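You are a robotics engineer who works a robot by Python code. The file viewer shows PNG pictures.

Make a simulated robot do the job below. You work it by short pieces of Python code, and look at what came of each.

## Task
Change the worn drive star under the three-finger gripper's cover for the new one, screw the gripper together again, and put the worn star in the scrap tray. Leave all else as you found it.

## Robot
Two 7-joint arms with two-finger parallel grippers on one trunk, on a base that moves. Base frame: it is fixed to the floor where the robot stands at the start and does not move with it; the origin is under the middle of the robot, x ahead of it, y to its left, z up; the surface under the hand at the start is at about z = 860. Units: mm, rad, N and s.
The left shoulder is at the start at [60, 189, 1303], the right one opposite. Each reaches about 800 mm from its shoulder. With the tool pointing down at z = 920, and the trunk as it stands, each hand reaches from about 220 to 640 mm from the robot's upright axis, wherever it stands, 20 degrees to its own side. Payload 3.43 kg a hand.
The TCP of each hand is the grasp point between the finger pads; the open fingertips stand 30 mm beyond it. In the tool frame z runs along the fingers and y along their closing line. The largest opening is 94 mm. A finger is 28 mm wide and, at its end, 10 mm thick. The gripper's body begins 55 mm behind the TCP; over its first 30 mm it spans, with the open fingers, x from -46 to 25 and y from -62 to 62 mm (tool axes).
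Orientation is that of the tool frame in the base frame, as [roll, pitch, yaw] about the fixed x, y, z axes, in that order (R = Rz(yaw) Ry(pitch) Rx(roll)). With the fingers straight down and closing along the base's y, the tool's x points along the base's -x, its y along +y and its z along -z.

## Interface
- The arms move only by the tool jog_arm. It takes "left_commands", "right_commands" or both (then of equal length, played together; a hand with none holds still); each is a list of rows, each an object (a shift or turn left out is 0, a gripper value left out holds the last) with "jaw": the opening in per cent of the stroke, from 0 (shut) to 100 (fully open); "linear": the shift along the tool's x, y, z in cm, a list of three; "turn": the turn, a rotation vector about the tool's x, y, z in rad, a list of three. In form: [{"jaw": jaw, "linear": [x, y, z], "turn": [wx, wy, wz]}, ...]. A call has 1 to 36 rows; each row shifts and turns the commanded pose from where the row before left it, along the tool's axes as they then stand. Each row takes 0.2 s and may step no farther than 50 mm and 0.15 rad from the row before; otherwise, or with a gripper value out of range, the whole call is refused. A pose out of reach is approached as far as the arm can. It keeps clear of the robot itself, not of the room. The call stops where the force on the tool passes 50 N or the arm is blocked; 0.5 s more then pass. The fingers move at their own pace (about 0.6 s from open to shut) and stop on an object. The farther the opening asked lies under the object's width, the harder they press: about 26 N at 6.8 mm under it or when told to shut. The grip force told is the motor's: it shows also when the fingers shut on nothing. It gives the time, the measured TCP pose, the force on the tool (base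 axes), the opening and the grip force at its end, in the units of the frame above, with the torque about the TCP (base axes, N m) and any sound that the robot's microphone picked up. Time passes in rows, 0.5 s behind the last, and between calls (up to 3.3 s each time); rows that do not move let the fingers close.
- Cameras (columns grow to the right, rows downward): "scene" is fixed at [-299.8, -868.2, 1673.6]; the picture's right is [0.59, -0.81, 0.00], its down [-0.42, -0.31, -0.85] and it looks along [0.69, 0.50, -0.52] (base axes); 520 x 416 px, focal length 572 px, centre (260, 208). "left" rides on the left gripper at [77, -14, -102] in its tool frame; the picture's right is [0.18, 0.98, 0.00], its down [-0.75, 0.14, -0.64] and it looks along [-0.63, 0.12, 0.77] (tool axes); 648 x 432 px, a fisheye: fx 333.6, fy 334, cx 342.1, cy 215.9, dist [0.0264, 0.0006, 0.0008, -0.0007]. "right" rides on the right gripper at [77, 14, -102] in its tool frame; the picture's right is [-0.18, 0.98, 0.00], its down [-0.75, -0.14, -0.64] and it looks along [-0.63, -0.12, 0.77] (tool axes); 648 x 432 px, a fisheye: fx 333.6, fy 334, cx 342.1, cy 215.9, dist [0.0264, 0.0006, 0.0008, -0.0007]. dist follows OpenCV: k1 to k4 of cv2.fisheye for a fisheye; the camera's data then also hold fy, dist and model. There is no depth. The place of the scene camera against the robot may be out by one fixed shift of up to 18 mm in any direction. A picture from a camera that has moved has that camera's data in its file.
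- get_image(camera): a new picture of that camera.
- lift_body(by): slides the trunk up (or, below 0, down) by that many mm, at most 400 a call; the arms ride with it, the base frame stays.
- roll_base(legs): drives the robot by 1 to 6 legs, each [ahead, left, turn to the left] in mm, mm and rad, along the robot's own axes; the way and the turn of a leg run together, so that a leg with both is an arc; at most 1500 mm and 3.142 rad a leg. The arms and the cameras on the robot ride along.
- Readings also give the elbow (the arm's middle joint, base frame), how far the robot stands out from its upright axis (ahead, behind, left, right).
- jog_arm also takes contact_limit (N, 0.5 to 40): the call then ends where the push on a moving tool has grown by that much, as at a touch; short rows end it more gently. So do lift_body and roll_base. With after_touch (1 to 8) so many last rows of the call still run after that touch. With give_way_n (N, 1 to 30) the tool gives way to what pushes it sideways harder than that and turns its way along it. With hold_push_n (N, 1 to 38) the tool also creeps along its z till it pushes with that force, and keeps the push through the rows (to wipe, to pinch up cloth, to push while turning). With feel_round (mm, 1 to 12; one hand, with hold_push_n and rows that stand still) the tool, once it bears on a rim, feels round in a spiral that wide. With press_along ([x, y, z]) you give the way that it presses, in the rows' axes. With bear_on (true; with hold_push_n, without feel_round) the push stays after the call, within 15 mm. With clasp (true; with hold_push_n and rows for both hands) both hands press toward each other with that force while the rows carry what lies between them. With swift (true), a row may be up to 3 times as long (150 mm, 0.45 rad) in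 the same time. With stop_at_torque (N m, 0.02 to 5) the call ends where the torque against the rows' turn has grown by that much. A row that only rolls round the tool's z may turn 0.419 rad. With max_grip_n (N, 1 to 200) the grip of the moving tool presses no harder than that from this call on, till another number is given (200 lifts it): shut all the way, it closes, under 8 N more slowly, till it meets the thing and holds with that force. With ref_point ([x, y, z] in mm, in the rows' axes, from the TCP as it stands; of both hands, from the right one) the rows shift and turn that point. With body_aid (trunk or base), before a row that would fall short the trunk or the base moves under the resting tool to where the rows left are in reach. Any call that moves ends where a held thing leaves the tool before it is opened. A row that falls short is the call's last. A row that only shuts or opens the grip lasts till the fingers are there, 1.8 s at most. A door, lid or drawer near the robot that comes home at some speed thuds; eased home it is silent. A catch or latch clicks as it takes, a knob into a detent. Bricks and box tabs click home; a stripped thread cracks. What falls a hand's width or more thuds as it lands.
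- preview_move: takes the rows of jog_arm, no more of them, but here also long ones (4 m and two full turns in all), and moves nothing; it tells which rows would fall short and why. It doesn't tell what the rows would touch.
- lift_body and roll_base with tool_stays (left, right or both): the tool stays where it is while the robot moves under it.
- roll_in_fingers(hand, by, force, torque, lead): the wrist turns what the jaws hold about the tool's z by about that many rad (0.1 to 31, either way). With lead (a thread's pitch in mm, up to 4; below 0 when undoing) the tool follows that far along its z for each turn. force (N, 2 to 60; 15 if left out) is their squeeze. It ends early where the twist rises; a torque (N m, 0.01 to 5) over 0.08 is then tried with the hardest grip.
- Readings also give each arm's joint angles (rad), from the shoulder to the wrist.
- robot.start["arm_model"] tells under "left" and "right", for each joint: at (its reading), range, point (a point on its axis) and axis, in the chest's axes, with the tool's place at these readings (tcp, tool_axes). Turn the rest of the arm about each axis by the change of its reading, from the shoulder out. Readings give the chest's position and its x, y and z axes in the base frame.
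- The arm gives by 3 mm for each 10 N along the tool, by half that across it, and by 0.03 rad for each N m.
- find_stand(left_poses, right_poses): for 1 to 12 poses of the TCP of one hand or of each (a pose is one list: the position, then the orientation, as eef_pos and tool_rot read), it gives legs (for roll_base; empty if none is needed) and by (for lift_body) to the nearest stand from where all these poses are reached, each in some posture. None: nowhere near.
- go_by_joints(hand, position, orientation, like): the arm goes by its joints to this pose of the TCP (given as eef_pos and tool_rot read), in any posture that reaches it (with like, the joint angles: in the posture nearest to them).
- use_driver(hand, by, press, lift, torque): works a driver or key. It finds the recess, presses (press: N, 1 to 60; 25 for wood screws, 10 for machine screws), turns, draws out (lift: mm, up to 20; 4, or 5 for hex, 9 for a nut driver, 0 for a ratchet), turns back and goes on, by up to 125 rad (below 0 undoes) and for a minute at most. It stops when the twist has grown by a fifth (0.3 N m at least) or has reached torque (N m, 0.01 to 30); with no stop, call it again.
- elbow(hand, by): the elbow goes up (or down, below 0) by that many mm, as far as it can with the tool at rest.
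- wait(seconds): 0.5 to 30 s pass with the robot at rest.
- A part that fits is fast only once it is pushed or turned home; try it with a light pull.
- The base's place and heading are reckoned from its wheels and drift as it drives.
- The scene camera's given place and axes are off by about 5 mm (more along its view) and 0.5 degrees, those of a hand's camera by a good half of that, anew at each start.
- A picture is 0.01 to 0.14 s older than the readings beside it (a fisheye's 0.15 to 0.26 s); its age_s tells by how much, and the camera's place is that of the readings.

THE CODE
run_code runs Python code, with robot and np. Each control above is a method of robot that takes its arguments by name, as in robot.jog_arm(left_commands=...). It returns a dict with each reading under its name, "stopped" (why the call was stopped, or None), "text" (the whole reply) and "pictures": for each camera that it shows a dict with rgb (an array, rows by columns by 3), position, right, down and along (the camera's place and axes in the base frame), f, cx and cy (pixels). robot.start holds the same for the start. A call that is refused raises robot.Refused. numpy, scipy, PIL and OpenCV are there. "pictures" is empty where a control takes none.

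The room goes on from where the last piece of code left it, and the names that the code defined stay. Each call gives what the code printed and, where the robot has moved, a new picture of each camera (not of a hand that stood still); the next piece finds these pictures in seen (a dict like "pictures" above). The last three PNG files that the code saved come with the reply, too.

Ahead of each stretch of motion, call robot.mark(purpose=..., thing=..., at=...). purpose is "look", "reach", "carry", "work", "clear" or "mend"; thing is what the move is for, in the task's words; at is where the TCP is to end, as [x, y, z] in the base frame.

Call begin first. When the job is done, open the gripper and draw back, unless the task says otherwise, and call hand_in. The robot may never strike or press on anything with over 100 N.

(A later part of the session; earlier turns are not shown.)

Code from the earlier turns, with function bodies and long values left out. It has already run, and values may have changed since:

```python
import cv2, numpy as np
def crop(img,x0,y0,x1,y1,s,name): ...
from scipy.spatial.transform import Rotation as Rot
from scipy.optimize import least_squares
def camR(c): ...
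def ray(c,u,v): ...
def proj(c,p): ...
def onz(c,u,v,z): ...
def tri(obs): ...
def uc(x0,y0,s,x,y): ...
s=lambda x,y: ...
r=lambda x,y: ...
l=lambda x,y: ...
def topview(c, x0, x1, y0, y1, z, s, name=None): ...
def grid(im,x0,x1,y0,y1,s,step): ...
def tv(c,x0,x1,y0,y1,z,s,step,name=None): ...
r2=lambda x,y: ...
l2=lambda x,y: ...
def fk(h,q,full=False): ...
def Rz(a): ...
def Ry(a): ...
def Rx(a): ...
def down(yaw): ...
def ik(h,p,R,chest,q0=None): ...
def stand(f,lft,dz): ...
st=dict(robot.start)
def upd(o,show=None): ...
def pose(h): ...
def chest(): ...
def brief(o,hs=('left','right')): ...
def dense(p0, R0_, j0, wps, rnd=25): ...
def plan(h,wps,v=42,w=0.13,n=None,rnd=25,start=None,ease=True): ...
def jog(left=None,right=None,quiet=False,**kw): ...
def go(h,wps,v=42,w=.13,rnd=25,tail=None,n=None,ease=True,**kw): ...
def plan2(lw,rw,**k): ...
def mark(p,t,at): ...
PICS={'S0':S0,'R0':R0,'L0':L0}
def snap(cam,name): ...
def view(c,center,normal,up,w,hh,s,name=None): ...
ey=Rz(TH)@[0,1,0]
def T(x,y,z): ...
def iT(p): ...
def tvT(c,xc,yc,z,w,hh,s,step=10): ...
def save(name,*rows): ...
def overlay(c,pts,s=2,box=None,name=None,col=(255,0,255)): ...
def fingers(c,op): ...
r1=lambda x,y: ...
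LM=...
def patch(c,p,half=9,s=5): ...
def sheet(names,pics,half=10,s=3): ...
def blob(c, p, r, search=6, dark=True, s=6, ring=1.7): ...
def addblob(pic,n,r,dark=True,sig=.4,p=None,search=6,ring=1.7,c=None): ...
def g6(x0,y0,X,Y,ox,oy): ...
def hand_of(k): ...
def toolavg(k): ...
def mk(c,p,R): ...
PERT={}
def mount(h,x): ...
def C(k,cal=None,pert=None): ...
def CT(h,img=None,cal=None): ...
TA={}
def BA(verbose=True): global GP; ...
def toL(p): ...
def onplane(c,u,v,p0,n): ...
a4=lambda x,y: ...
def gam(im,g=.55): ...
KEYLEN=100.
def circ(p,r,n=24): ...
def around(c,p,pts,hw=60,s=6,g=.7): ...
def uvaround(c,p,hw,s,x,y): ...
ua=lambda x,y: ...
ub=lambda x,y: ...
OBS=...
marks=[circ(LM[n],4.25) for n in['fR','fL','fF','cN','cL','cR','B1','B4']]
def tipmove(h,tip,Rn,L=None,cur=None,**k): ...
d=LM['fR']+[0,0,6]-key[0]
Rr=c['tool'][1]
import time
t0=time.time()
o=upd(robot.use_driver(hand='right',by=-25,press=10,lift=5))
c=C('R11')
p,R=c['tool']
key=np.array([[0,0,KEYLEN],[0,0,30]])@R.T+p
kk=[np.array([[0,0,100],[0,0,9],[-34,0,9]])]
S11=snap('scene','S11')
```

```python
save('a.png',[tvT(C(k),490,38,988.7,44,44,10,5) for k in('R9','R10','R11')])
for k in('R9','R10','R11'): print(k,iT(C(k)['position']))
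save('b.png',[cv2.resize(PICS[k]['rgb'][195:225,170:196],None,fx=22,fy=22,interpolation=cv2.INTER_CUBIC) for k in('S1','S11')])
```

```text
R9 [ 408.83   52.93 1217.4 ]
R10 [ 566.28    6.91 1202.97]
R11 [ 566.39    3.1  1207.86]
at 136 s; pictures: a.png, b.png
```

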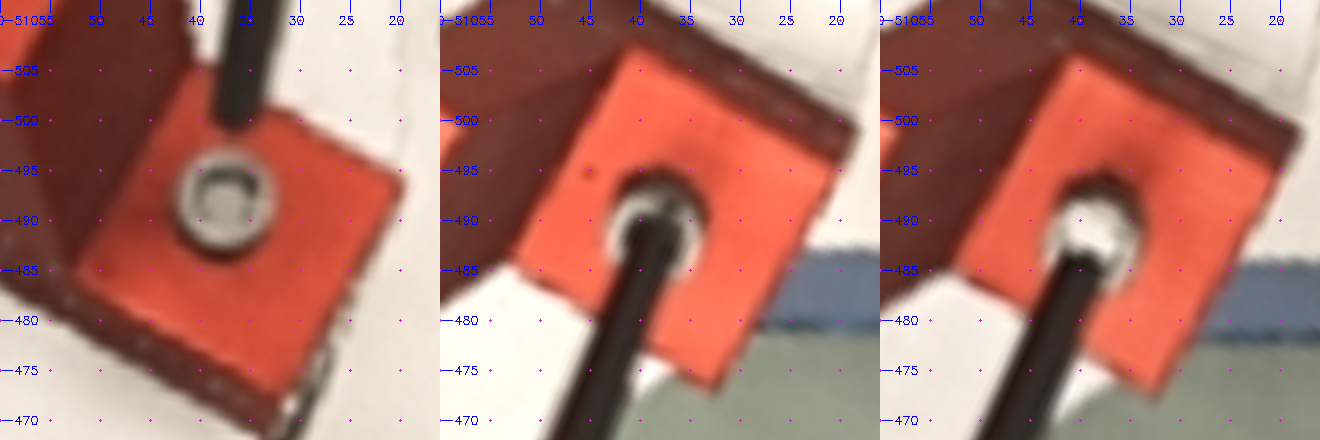

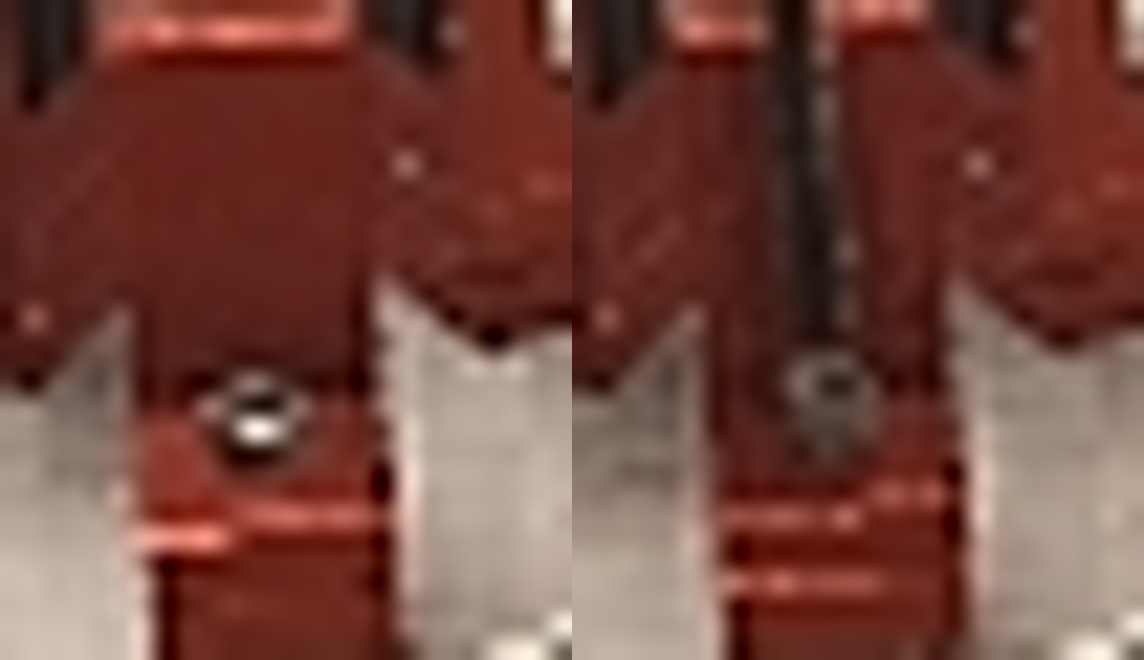

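```python
TIP=np.array([4.3,-.5,100.])
def upright(R):
    z=R[:,2]; ax=np.cross(z,[0,0,-1]); return Rot.from_rotvec(ax).as_matrix()@R
def aim(k,target,Rn=None,n=2,**kw):
    # from the pose of picture k, put the key's tip at target with z upright
    p,R=C(k)['tool']; Rn=upright(R) if Rn is None else Rn
    return jog(right=plan('right',[(np.array(target)-Rn@TIP,Rn)],start=(p,R),n=n),**kw)
def drive(by,name,scr,press=10,lift=5,**kw):
    o=upd(robot.use_driver(hand='right',by=by,press=press,lift=lift,**kw)); brief(o,['right'])
    snap('right','R'+name);snap('left','L'+name);snap('scene','S'+name)
    c=C('R'+name); p,R=c['tool']; tip=p+R@TIP; print('tip',iT(tip),'rel',iT(tip-LM[scr]),'lean',iT(R[:,2])[:2]*1000)
    key=np.array([tip,p+R@[0,0,9]]); mk_=[circ(LM[scr],4.25),key]
    save('a.png',[around(c,LM[scr],mk_,45,7),around(C('L'+name),LM[scr],mk_,45,7)],[cv2.resize(PICS[k]['rgb'][185:230,152:212],None,fx=10.5,fy=10.5,interpolation=cv2.INTER_CUBIC) for k in('S1','S'+name)])
    return o
p,R=C('R11')['tool']; print(iT(p+R@TIP))
mark('work','finger screw',LM['fR']+[0,0,KEYLEN+4])
aim('R11',LM['fR']+[0,0,9],n=1)
o=drive(-25,'12','fR',press=8)
```

```text
[ 491.77   37.61 1006.5 ]
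t 136.2 stopped: None
  right [478.1, -90.6, 1103.5] [3.14, -0.002, -0.506] F [-0.4, -0.2, -0.6] T [-0.04, 0.04, -0.02] open 4.3 26.0 q [-0.698, 0.323, 0.567, 1.738, -0.005, 0.513, -2.21]
  > right joints allow a turn about the tool's z of: [5.236, -0.698]
t 212.0 stopped: None
  right [482.1, -91.2, 1103.8] [3.138, 0.016, -0.404] F [-0.4, 0.8, 0.7] T [0.0, -0.01, 0.0] open 4.3 25.7 q [-0.689, 0.33, 0.569, 1.717, 0.017, 0.536, -2.337]
  > turned: -1.571
tip [ 490.34   39.4  1003.7 ] rel [0.21 1.25 9.98] lean [-16.61  -1.93]
at 212 s; pictures: scene, right, a.png
```

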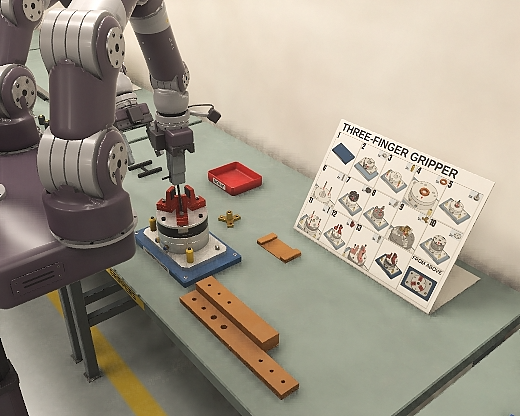

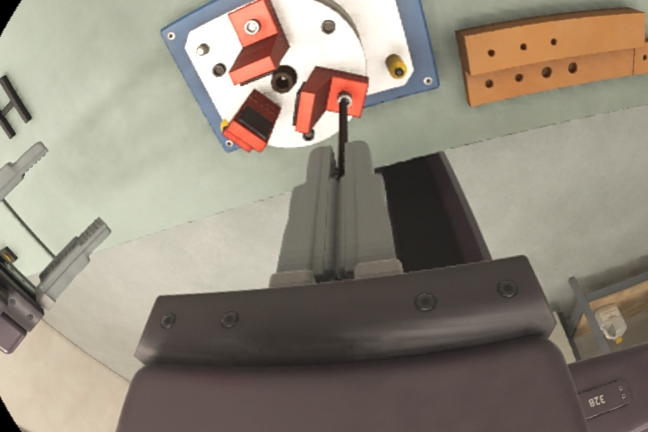

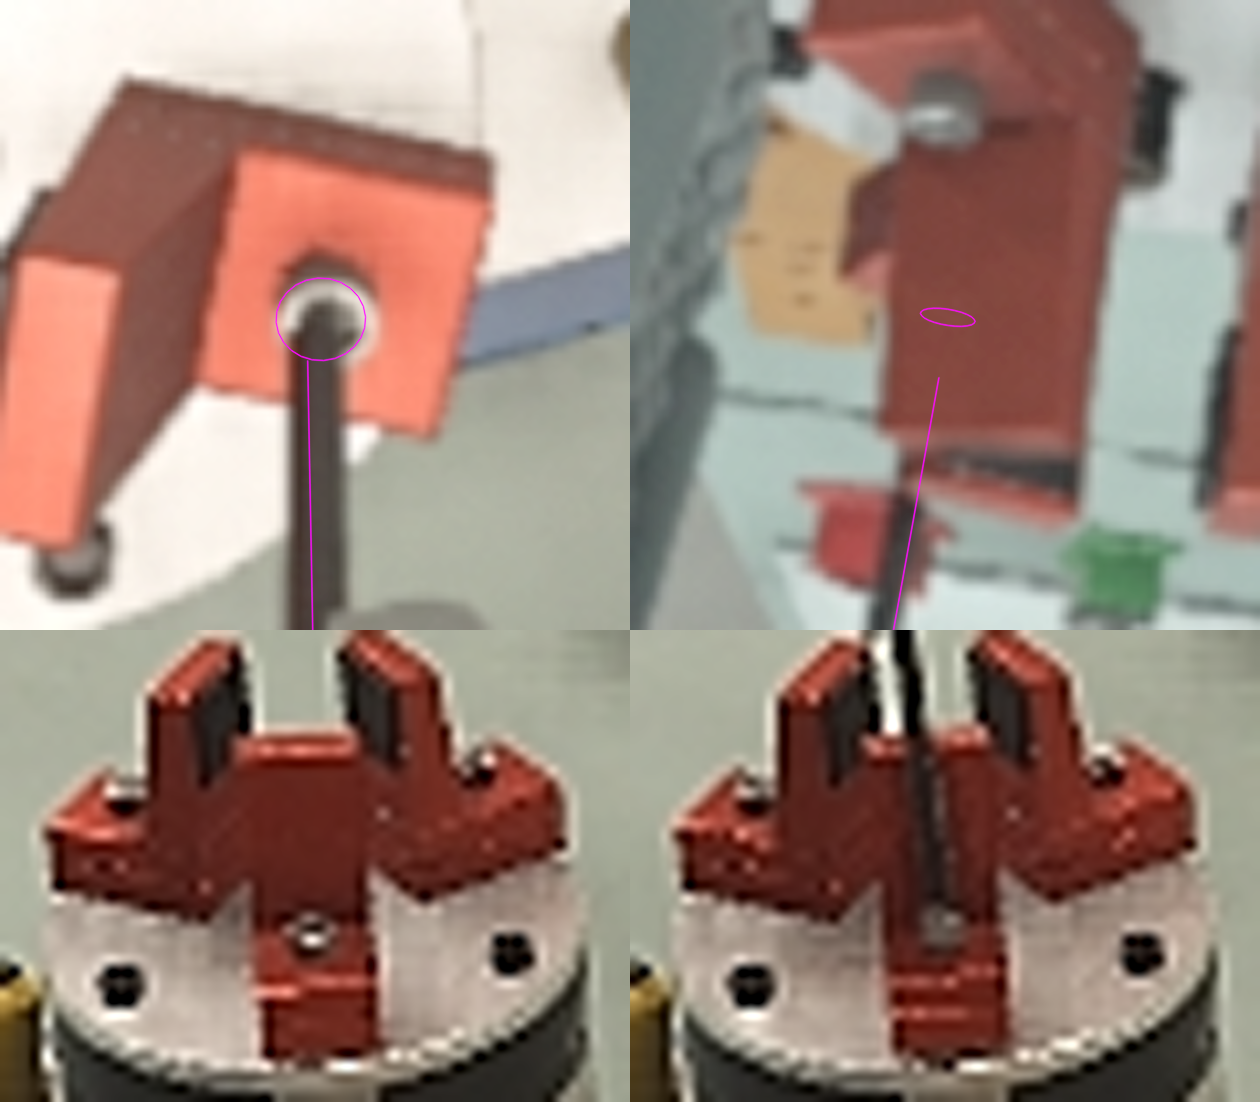

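```python
print(o['text'])
kk=[np.array([[0,0,100],[0,0,9],[-34,0,9]])]
save('a.png',[gam(overlay(CT('right',k),kk,8,(315,80,370,195))) for k in('R8','R11','R12')])
save('b.png',[gam(cv2.resize(PICS[k]['rgb'][165:220,155:200],None,fx=14,fy=14,interpolation=cv2.INTER_CUBIC)) for k in('S11','S12')])
out=[]
for k in('9','11','12'):
    p,R=C('R'+k)['tool']; out.append(gam(overlay(C('L'+k),[kk[0]@R.T+p,np.array([[14,0,0],[14,0,30],[-14,0,30],[-14,0,0]])@R.T+p],9,(260,205,310,275))))
save('c.png',out)
```

```text
t: 212.0
left_eef_pos: [573.5, 117.3, 1060.5]
left_tool_rot: [-3.138, 0.612, 1.308]
left_contact_force: [0.2, -0.3, 0.0]
left_wrist_torque: [0.0, 0.0, -0.01]
left_opening: 69.5
left_finger_force: 0.1
left_joint angles: [0.565, 0.497, 0.707, 1.571, 0.703, 0.857, -2.723]
left_elbow: [476.3, 193.7, 1469.3]
right_eef_pos: [482.1, -91.2, 1103.8]
right_tool_rot: [3.138, 0.016, -0.404]
right_contact_force: [-0.4, 0.8, 0.7]
right_wrist_torque: [0.0, -0.01, 0.0]
right_opening: 4.3
right_finger_force: 25.7
right_joint angles: [-0.689, 0.33, 0.569, 1.717, 0.017, 0.536, -2.337]
right_elbow: [330.0, -156.8, 1525.1]
trunk travel left (down, up): [-877.0, 113.0]
robot x, y, heading: [144.1, -40.7, -0.275]
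stands out: [442.0, 248.0, 445.0, 280.0]
chest position: [145.5, -37.9, 1305.2]
chest axes: [[0.9621, -0.2729, -0.0013], [0.2729, 0.9621, -0.0013], [0.0016, 0.0009, 1.0]]
turned: -1.571
at 212 s; pictures: a.png, b.png, c.png
```

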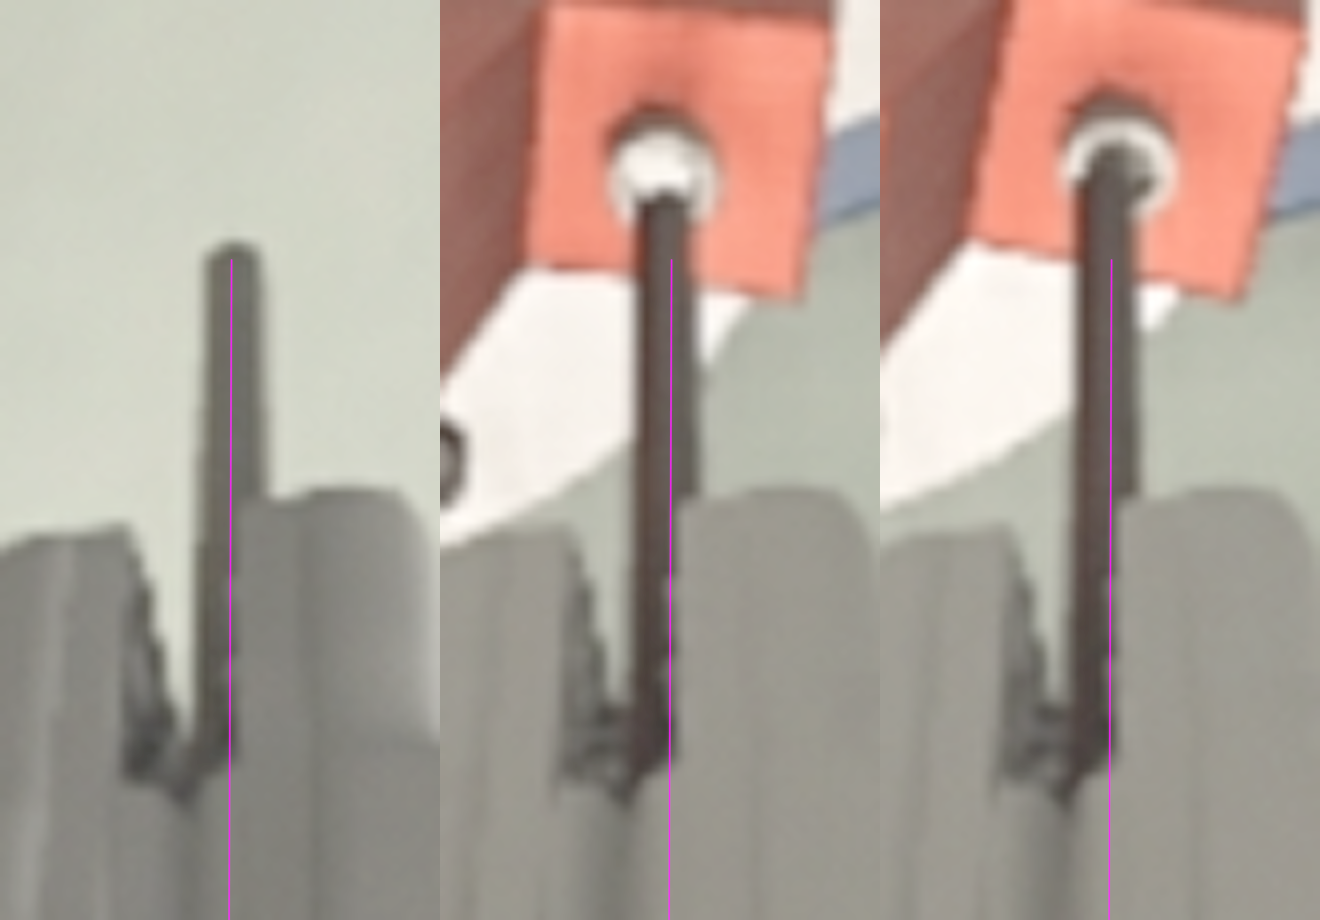

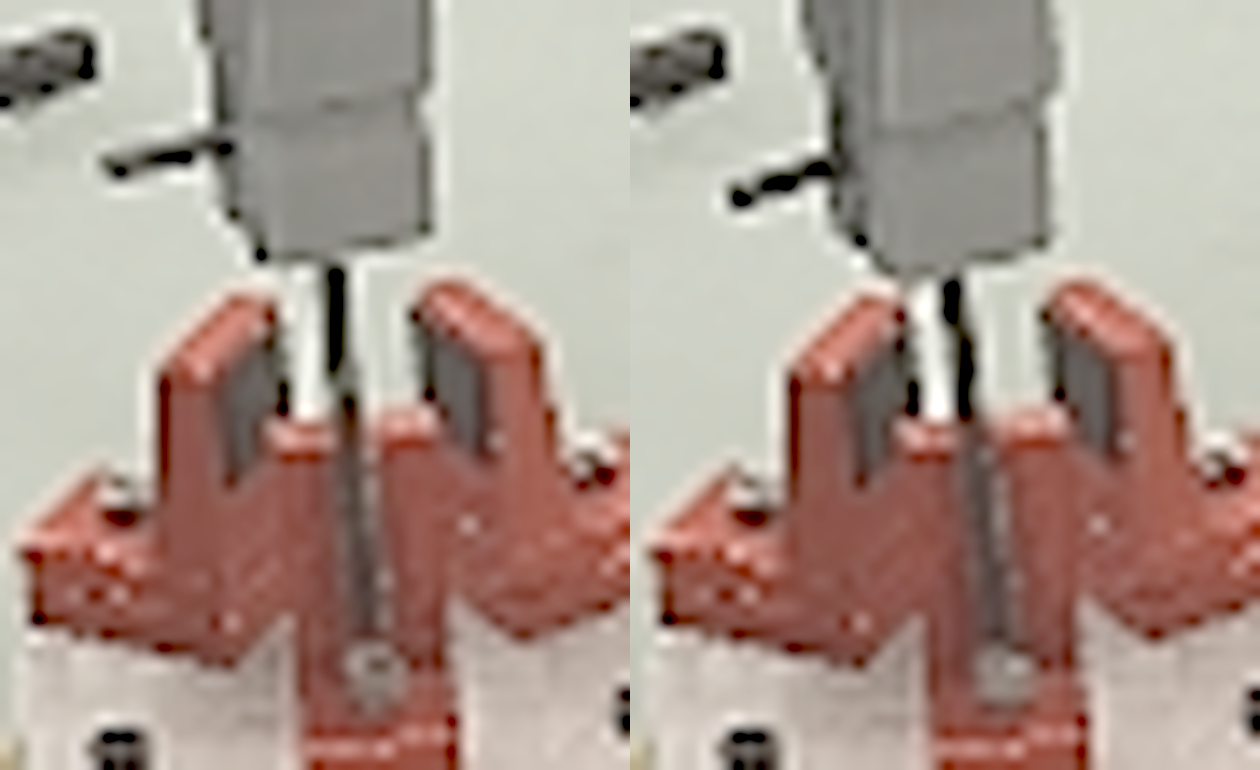

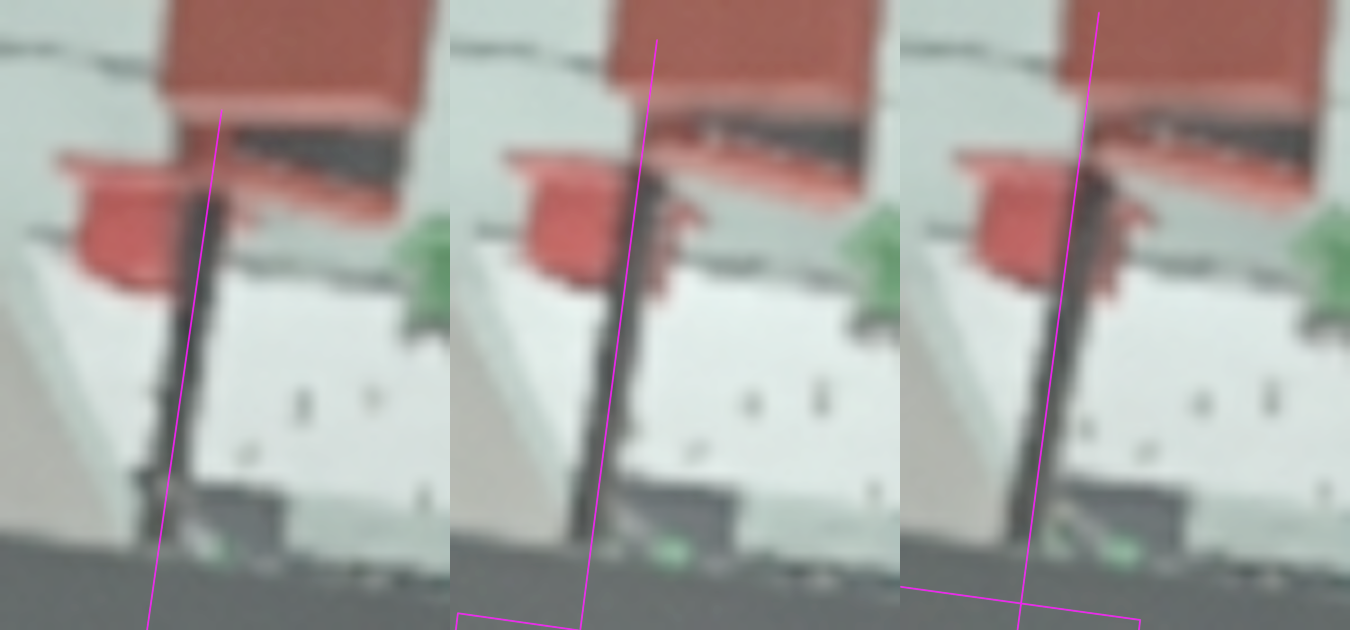

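```python
RAD={'B':(4.6,False,1.4),'t':(3.3,True,1.7),'e':(3.3,True,1.7),'n':(3.7,True,1.7),'c':(4.5,True,1.7),'s':(3.7,True,1.7)}
def auto(k,names,search=3,minsc=25,verbose=True,add=True):
    c=C(k); out=[]
    for n in names:
        u,v=proj(c,LM[n])
        if not(10<u<638 and 8<v<424): continue
        r_,dk,rg=RAD[n[0]]
        uv,q,sc=blob(c,LM[n],r_,search,dk,ring=rg)
        ok=sc>minsc and np.linalg.norm(q-LM[n])<search-.3
        if verbose: print(k,n,iT(q-LM[n])[:2],round(float(sc)),ok,end='; ')
        if ok: out.append((k,n,uv[0],uv[1],.7 if n[0] in 'ns' else .4))
    if verbose: print()
    if add: OBS.extend(out)
    return out
for k in('R10','R11','R12'): auto(k,['B2','B3','B4','tall1','tall2','tall3','nutR','cL','cR'])
for k in('R10','R11','R12'):
    uv,q,sc=blob(C(k),LM['fL'],4.3,3,False,ring=1.3); print(iT(q-LM['fL']),sc); OBS.append((k,'fL',*uv,.6))
BA()
save('a.png',[tvT(C(k),490,38,996,44,44,8,5) for k in('R9','R10','R11','R12')],[tvT(C(k),490,38,987.5,44,44,8,5) for k in('R9','R10','R11','R12')])
```

```text
R10 B2 [1.   0.15] 42 True; R10 B4 [1.07 0.72] 39 True; R10 tall1 [ 0.68 -0.16] 77 True; R10 tall2 [ 0.84 -0.48] 76 True; R10 tall3 [ 0.99 -0.53] 75 True; R10 nutR [-0.83  0.39] 64 True; R10 cL [ 1.21 -0.19] 113 True; R10 cR [ 1.03 -0.37] 132 True; 
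R11 B2 [-0.03  0.32] 42 True; R11 B4 [-0.18  0.03] 37 True; R11 tall1 [-0.37  0.15] 71 True; R11 tall2 [-0.17  0.28] 73 True; R11 tall3 [0.04 0.29] 71 True; R11 nutR [-0.68  0.17] 71 True; R11 cL [ 0.32 -0.85] 109 True; R11 cR [ 0.14 -0.68] 129 True; 
R12 B2 [ 0.25 -0.2 ] 37 True; R12 B4 [ 0.11 -0.3 ] 40 True; R12 tall1 [ 0.03 -0.63] 73 True; R12 tall2 [ 0.31 -0.54] 73 True; R12 tall3 [ 0.42 -0.58] 72 True; R12 nutR [-0.69 -0.63] 68 True; R12 cL [ 0.67 -1.38] 125 True; R12 cR [ 0.43 -1.06] 130 True; 
[-2.43 -1.29  0.  ] 20.197136
[2.66 1.34 0.  ] 21.704514
[ 2.94 -0.31  0.  ] 21.761898
left [-2.5   1.21  3.19] [-3.93 -2.39  0.6 ] sd [0.33 0.2  0.36] [1.67 1.33 0.97]
right [ 4.    0.84 -0.92] [-1.32 -3.46 -3.07] sd [0.36 0.21 0.37] [1.34 1.14 1.03]
gp [ 13.53   0.73  23.71  39.41 -63.48  21.61 -63.55] odo [ 1.06 -1.29] 0.9552540859151691 cost 83.70566445175376 340
[('L1', 'startop', [-0.4, 1.0]), ('L9', 'hub', [-1.8, -0.9]), ('R10', 'fL', [-4.2, -3.0]), ('R11', 'fL', [2.8, 1.4]), ('R12', 'fL', [1.3, 2.2]), ('left', 'tipf', [0.2, -1.4])]
B1 [445.3  189.27 880.58] [0.46 0.46 0.54]
B2 [444.64 -36.32 880.54] [0.35 0.29 0.51]
B3 [579.97 -36.57 880.47] [0.3  0.27 0.5 ]
B4 [579.81 188.88 880.48] [0.37 0.39 0.5 ]
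cL [536.92 118.42 970.47] [0.29 0.35 0.49]
cN [464.12  76.32 970.51] [0.37 0.38 0.51]
cR [536.84  33.78 970.53] [0.27 0.27 0.55]
end1 [ 421.95 -328.49  873.2 ] [0.65 0.78 1.2 ]
end2 [ 422.04 -360.66  873.18] [0.7  0.87 1.2 ]
end3 [ 421.89 -392.54  873.17] [0.74 0.95 1.2 ]
fF [556.83  76.71 993.26] [0.53 0.89 0.53]
fL [490.88 114.6  993.3 ] [0.34 0.39 0.51]
fR [490.47  38.1  993.29] [0.37 0.39 0.53]
hub [513.77  76.32 980.13] [0.67 0.44 1.26]
nutL [477.37 159.21 927.05] [0.64 0.56 1.17]
nutR [476.36  -6.68 928.02] [0.36 0.35 0.82]
startop [672.34 112.11 889.72] [0.63 0.54 0.85]
tall1 [ 462.53 -103.28  891.3 ] [0.35 0.29 0.52]
tall2 [ 462.4  -139.17  891.26] [0.37 0.32 0.51]
tall3 [ 462.36 -175.24  891.27] [0.4  0.35 0.53]
at 212 s; pictures: a.png
```

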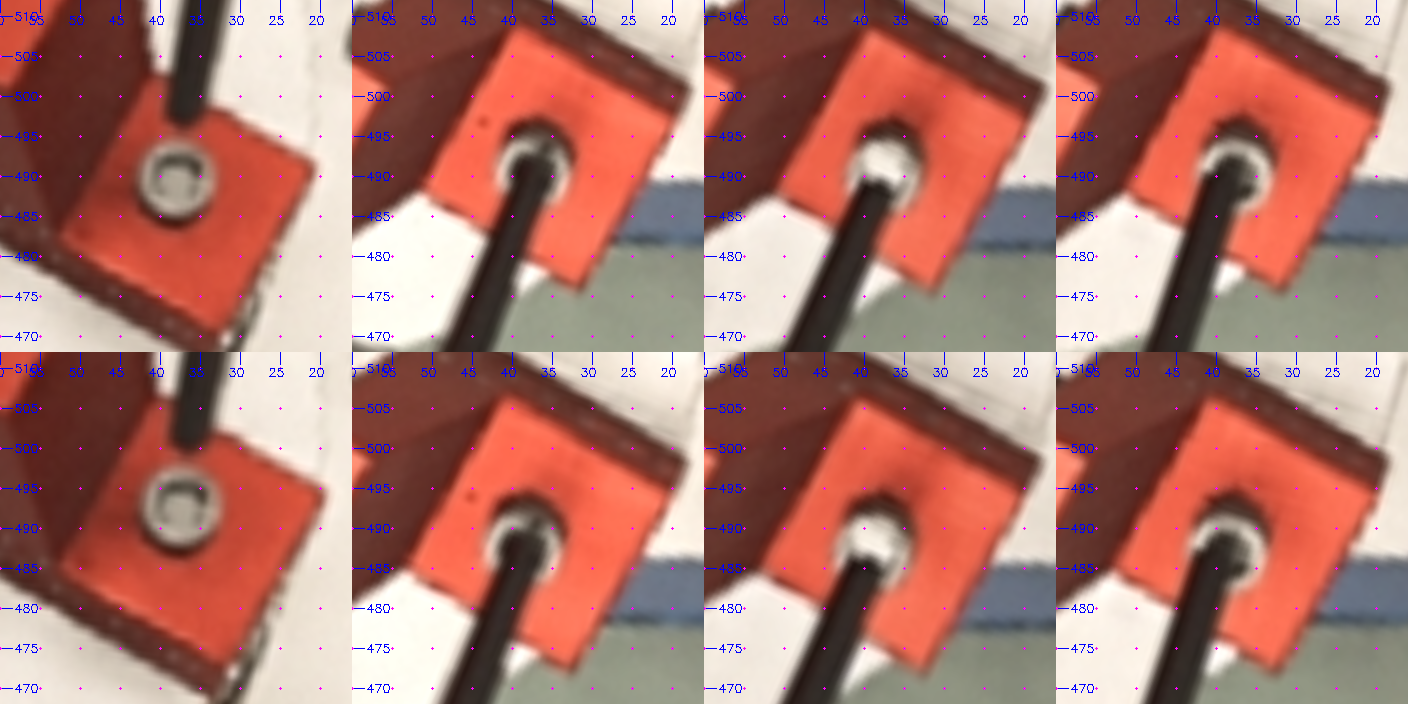

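```python
OBS[:]=[o_ for o_ in OBS if not(o_[0] in('R10','R11','R12') and o_[1]=='fL')]
def big(k,box,s): x0,y0,x1,y1=box; return gam(cv2.resize(PICS[k]['rgb'][y0:y1,x0:x1],None,fx=s,fy=s,interpolation=cv2.INTER_CUBIC),.7)
save('a.png',[big('L9',(255,130,345,245),7),big('L12',(255,130,345,245),7)])
def avg(cam,n=8): return np.mean([robot.get_image(camera=cam)['pictures'][cam]['rgb'].astype(float) for _ in range(n)],0).astype(np.uint8)
save('b.png',[big('S0',(152,180,212,235),11),big('S12',(152,180,212,235),11)])
save('c.png',[big('R9',(310,60,440,190),5),big('R12',(250,40,380,170),5)])
```

```text
at 212 s; pictures: a.png, b.png, c.png
```

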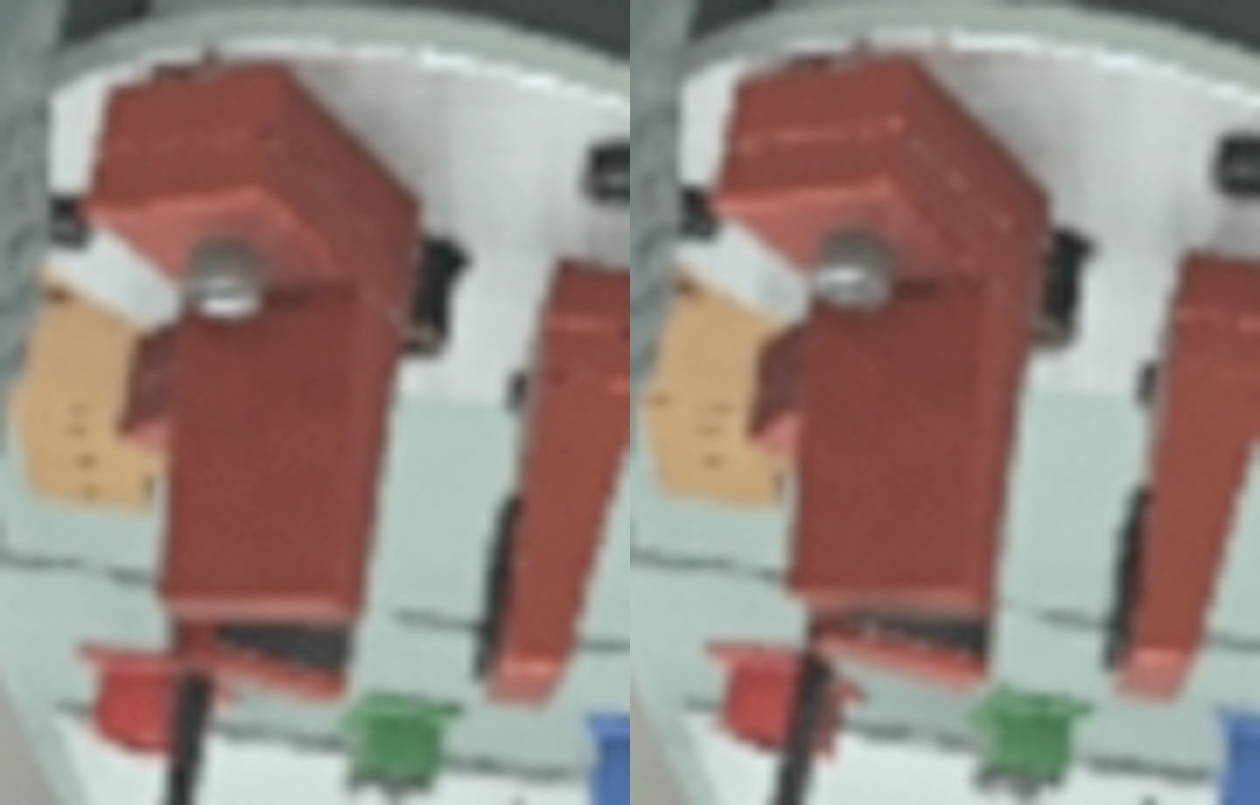

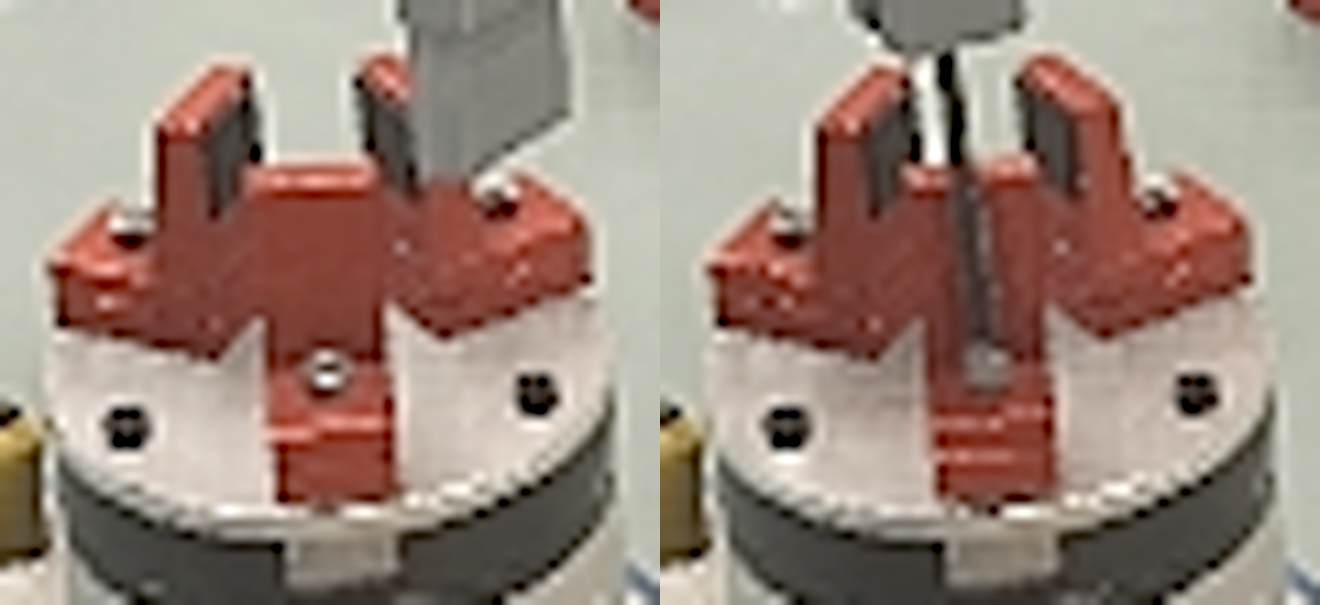

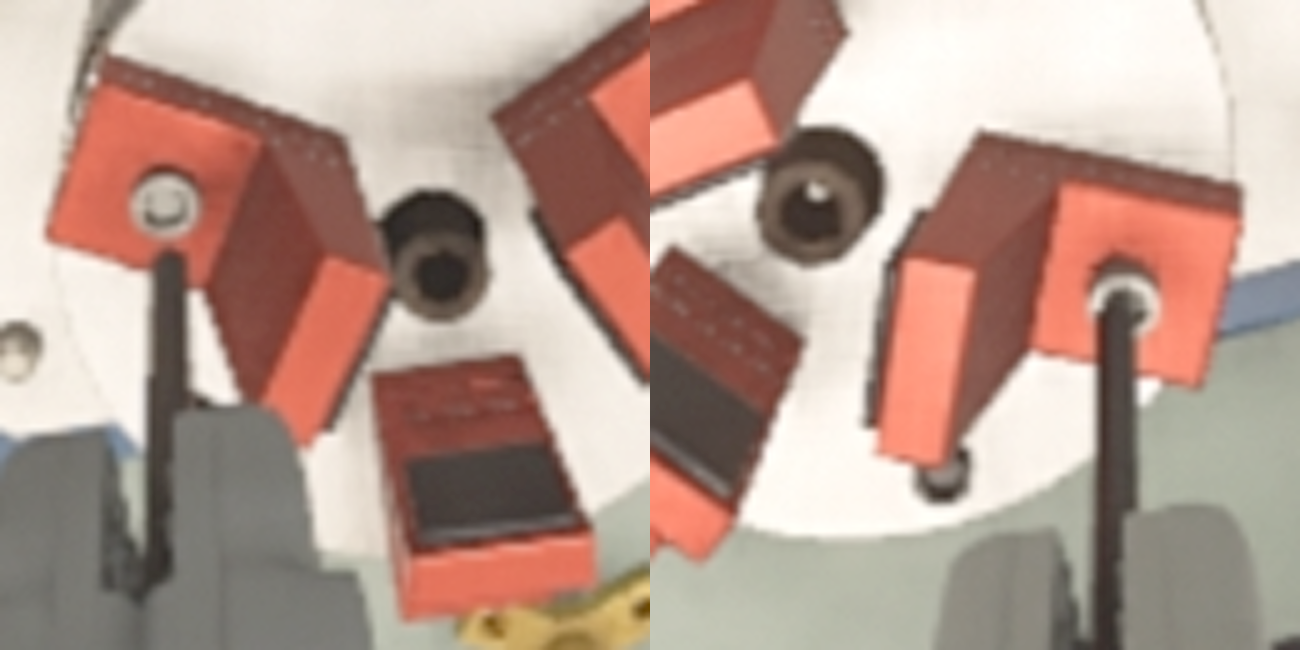

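```python
TIP=np.array([5.5,-.5,100.])
def toolturn(R,a): return R@Rz(a)
def hop(k,target,q7,clear=1040,h='right',lead=None):
    # lift the tip over the posts, go to target and turn the wrist to q7 on the way
    p,R=C(k)['tool'] if k else pose(h); Ru=upright(R)
    q=st['right_joint angles']; qe,_=ik('right',np.array(target)-Ru@TIP,Ru,chest(),q)
    ang=q7-qe[6]; tip=p+R@TIP
    wps=[(np.r_[tip[:2],clear],Ru),(np.r_[target[:2],clear],Ru),(np.array(target,float),Ru)] if clear>max(tip[2],target[2]) else [(np.array(target,float),Ru)]
    n=max(int(np.ceil(abs(ang)/.38)),6)
    X,RR,J=dense(tip,R,0,wps,18); Cc=np.r_[0,np.cumsum(np.linalg.norm(np.diff(X,axis=0),axis=1)+1e-6)]
    t=np.arange(1,n+1)/n; t=t*t*(3-2*t)*.6+.4*t
    rows=[];pp,RP=p,R
    for i in range(n):
        j=min(np.searchsorted(Cc,t[i]*Cc[-1]),len(Cc)-1)
        Rn=Ru@Rz(ang*(i+1)/n); pn=X[j]-Rn@TIP
        rows.append({'linear':[float(x) for x in RP.T@(pn-pp)/10],'turn':[float(x) for x in Rot.from_matrix(RP.T@Rn).as_rotvec()]}); pp,RP=pn,Rn
    # keep the levelling apart from the rolls
    if abs(ang)/n>.14:
        lv=Rot.from_matrix(R.T@Ru).as_rotvec()
        first={'linear':[float(x) for x in R.T@(tip+[0,0,4]-Ru@TIP-p)/10],'turn':[float(x) for x in lv]}
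        rows=[first];pp,RP=tip+[0,0,4]-Ru@TIP,Ru
        for i in range(n):
            j=min(np.searchsorted(Cc,4+t[i]*(Cc[-1]-4)),len(Cc)-1)
            Rn=Ru@Rz(ang*(i+1)/n); pn=X[j]-Rn@TIP
            rows.append({'linear':[float(x) for x in RP.T@(pn-pp)/10],'turn':[0,0,float(ang/n)]}); pp,RP=pn,Rn
    return rows
rows=hop('R12',LM['fL']+[0,0,14],2.75)
print(len(rows),robot.preview_move(right_commands=rows)['text'])
mark('reach','finger screw',LM['fL']+[0,0,114])
try:
    o=jog(right=rows)
except robot.Refused as e: print('refused',e)
```

```text
14 every row is in reach
refused row 2 steps farther than a row can; nothing moved
at 212 s; pictures: scene
```

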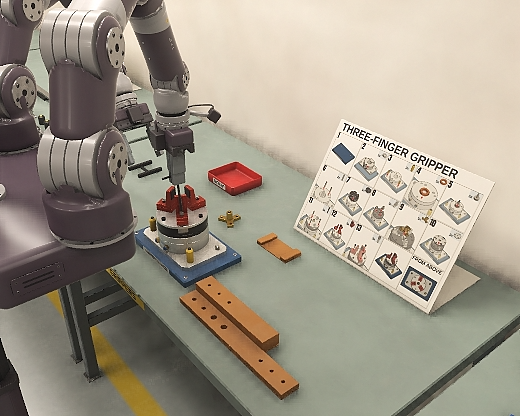

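```python
rows=hop('R12',LM['fL']+[0,0,14],2.75,clear=1045)
o=jog(right=rows,swift=True)
def look2(name,scr,hw=40,s=8,dz=0,extra=None):
    snap('right','R'+name);snap('left','L'+name)
    c=C('R'+name); p,R=c['tool']; tip=p+R@TIP; print('tip',iT(tip),'rel',iT(tip-LM[scr]),'lean',iT(R[:,2])[:2]*1000)
    key=np.array([tip,p+R@[0,0,9]]); mk_=[circ(LM[scr]+[0,0,dz],4.25),key]
    save('a.png',[around(c,LM[scr],mk_,hw,s),around(C('L'+name),LM[scr],mk_,hw,s)],[around(c,LM[scr],[],hw,s),around(C('L'+name),LM[scr],[],hw,s)])
look2('13','fL')
```

```text
t 215.4 stopped: None
  right [500.8, -20.6, 1107.8] [3.139, 0.0, 0.95] F [0.8, -0.1, -0.6] T [0.01, -0.06, -0.02] open 4.3 25.6 q [-0.829, 0.457, 0.504, 1.538, -0.007, 0.637, 2.749]
  > right joints allow a turn about the tool's z of: [0.175, -5.76]
tip [ 489.7   117.03 1007.81] rel [-1.18  2.43 14.51] lean [ 3.44 -1.17]
at 215 s; pictures: scene, right, a.png
```

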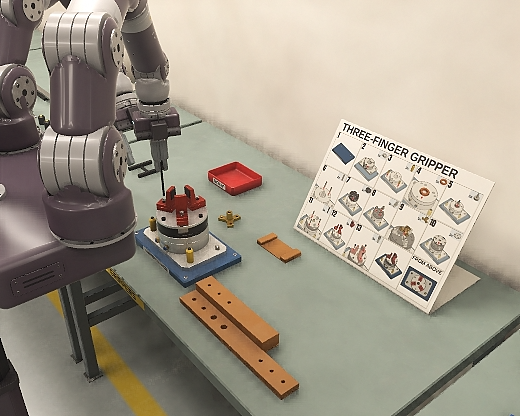

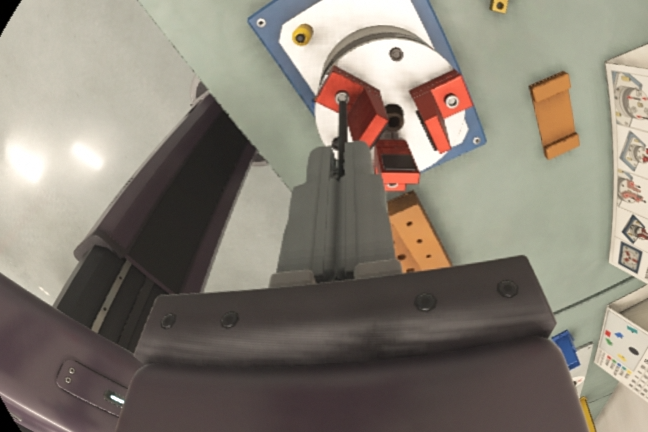

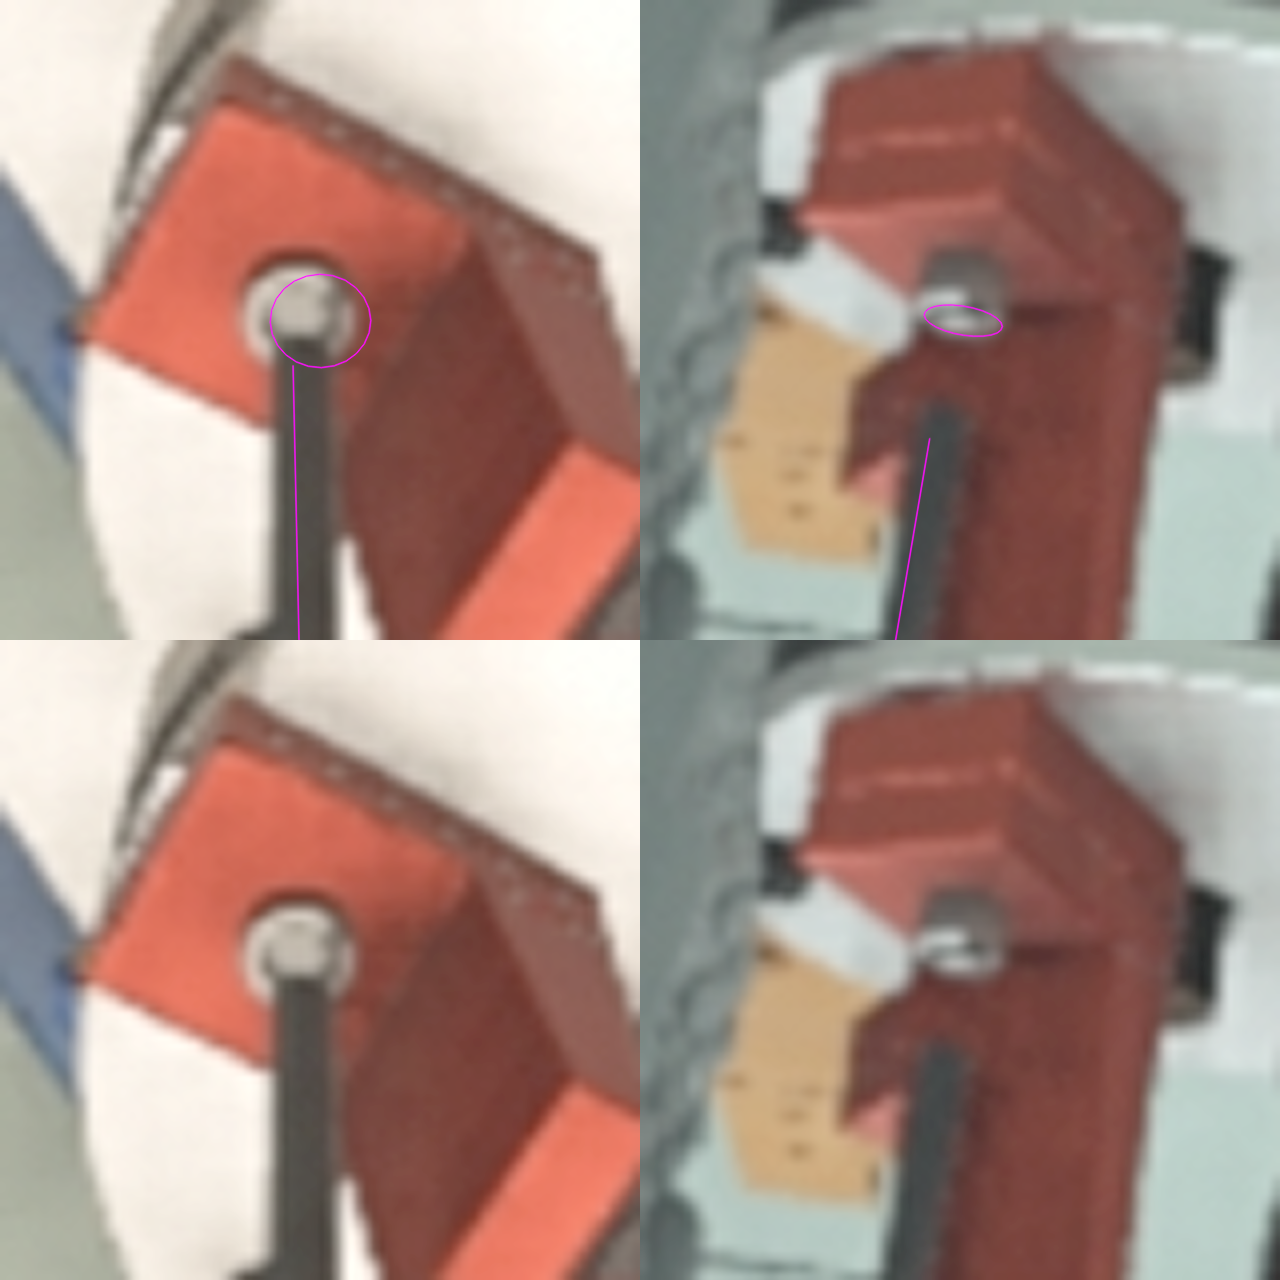

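```python
def refine(k,names,manual=(),search=4,verbose=True):
    TA[k]=toolavg(k); PERT.pop(k,None)
    ob=auto(k,names,search=search,verbose=verbose,add=False)+[(k,n,*uv,sg) for n,uv,sg in manual]
    if not ob: return ob
    Pq=np.array([LM[o_[1]] for o_ in ob]); U=np.array([o_[2:4] for o_ in ob]); sg=np.array([o_[4] for o_ in ob])[:,None]
    f=lambda e:np.r_[((proj(C(k,None,e),Pq)-U)/sg).ravel(),e[:3]/.7,e[3:]/.0015]
    r_=least_squares(f,np.zeros(6),x_scale=[1,1,1,.002,.002,.002],loss='soft_l1',f_scale=1.5); PERT[k]=r_.x
    if verbose: print(k,'pert',r_.x[:3],r_.x[3:]*1000,'res',np.round(proj(C(k),Pq)-U,1).tolist())
    return ob
cR,cL=C('R13'),C('L13')
ua=lambda x,y:uvaround(cR,LM['fL'],40,8,x,y); ub=lambda x,y:uvaround(cL,LM['fL'],40,8,x-640,y)
hR,hL=ua(298,316),ub(960,318); tR=ua(302,351); tL=ub(943,412)
ob=refine('R13',['B1','B3','nutL','cL','tall1','tall2','tall3'],[('fL',hR,.3)]); OBS+=ob
ob=refine('L13',['B4','cL','startop'],[('fL',hL,.3)])
tip,e=tri([(C('R13'),*tR),(C('L13'),*tL)]); p,R=C('R13')['tool']; print(iT(tip),e,'rel',iT(tip-LM['fL']),'in tool',R.T@(tip-p))
k2=onplane(C('L13'),*ub(908,630),tip,ey); print('key dir',iT((k2-tip)/np.linalg.norm(k2-tip)), 'tool -z',iT(-R[:,2]),'tool x',iT(R[:,0]))
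```

```text
R13 B1 [-1.21  1.11] 46 True; R13 B3 [-2.14  1.15] 34 True; R13 nutL [-2.01  0.76] 69 True; R13 cL [-0.97  1.08] 124 True; R13 tall1 [-2.32  2.01] 64 True; R13 tall2 [-2.35  1.74] 61 True; R13 tall3 [-2.4   2.17] 56 True; 
R13 pert [ 0.94 -1.34  0.36] [-0.88 -1.    2.62] res [[-0.1, -0.1], [0.1, -0.2], [0.4, -0.9], [-0.6, 0.3], [0.3, 0.1], [0.2, -0.1], [0.2, 0.1], [0.1, 0.1]]
L13 B4 [-0.2   1.06] 24 False; L13 cL [-0.75  3.92] 72 False; L13 startop [-0.69  2.29] 64 True; 
L13 pert [ 0.14 -0.44  0.07] [-0.47 -0.23 -0.18] res [[-0.5, 0.8], [0.1, -0.1]]
[ 491.2   115.32 1004.35] [array([-0.5,  0.3]), array([ 0.5, -0. ])] rel [ 0.32  0.72 11.05] in tool [  4.97  -0.19 103.82]
key dir [-0.01  0.    1.  ] tool -z [-0.  0.  1.] tool x [ 0.34  0.94 -0.  ]
at 215 s; pictures: none, as the robot has not moved
```

```python
TIP=np.array([5.0,-.2,103.8])
def lin(R,d): return {'linear':[float(x) for x in R.T@np.array(d,float)/10]}
mark('work','finger screw',LM['fL']+[0,0,101])
d=LM['fL']-tip
o=jog(right=[lin(R,[d[0],d[1],-6]),lin(R,[0,0,-3]),lin(R,[0,0,-1.5]),lin(R,[0,0,-1.5]),lin(R,[0,0,-1.5]),lin(R,[0,0,-1.5])],contact_limit=3)
look2('14','fL')
```

```text
t 216.7 stopped: stopped in row 4 (right hand): the force on the tool changed by as much as was asked; the commanded pose now lies on the row's line, as far along as the tool got
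  right [499.8, -24.5, 1096.7] [3.139, 0.0, 0.952] F [0.4, -0.5, -0.5] T [0.02, -0.01, -0.01] open 4.3 25.7 q [-0.826, 0.471, 0.52, 1.539, -0.007, 0.609, 2.742]
  > right joints allow a turn about the tool's z of: [0.175, -5.76]
  > stopped in row 4 (right hand): the force on the tool changed by as much as was asked; the commanded pose now lies on the row's line, as far along as the tool got
tip [490.31 112.97 992.89] rel [-0.57 -1.63 -0.4 ] lean [ 2.93 -1.39]
at 217 s; pictures: scene, right, a.png
```

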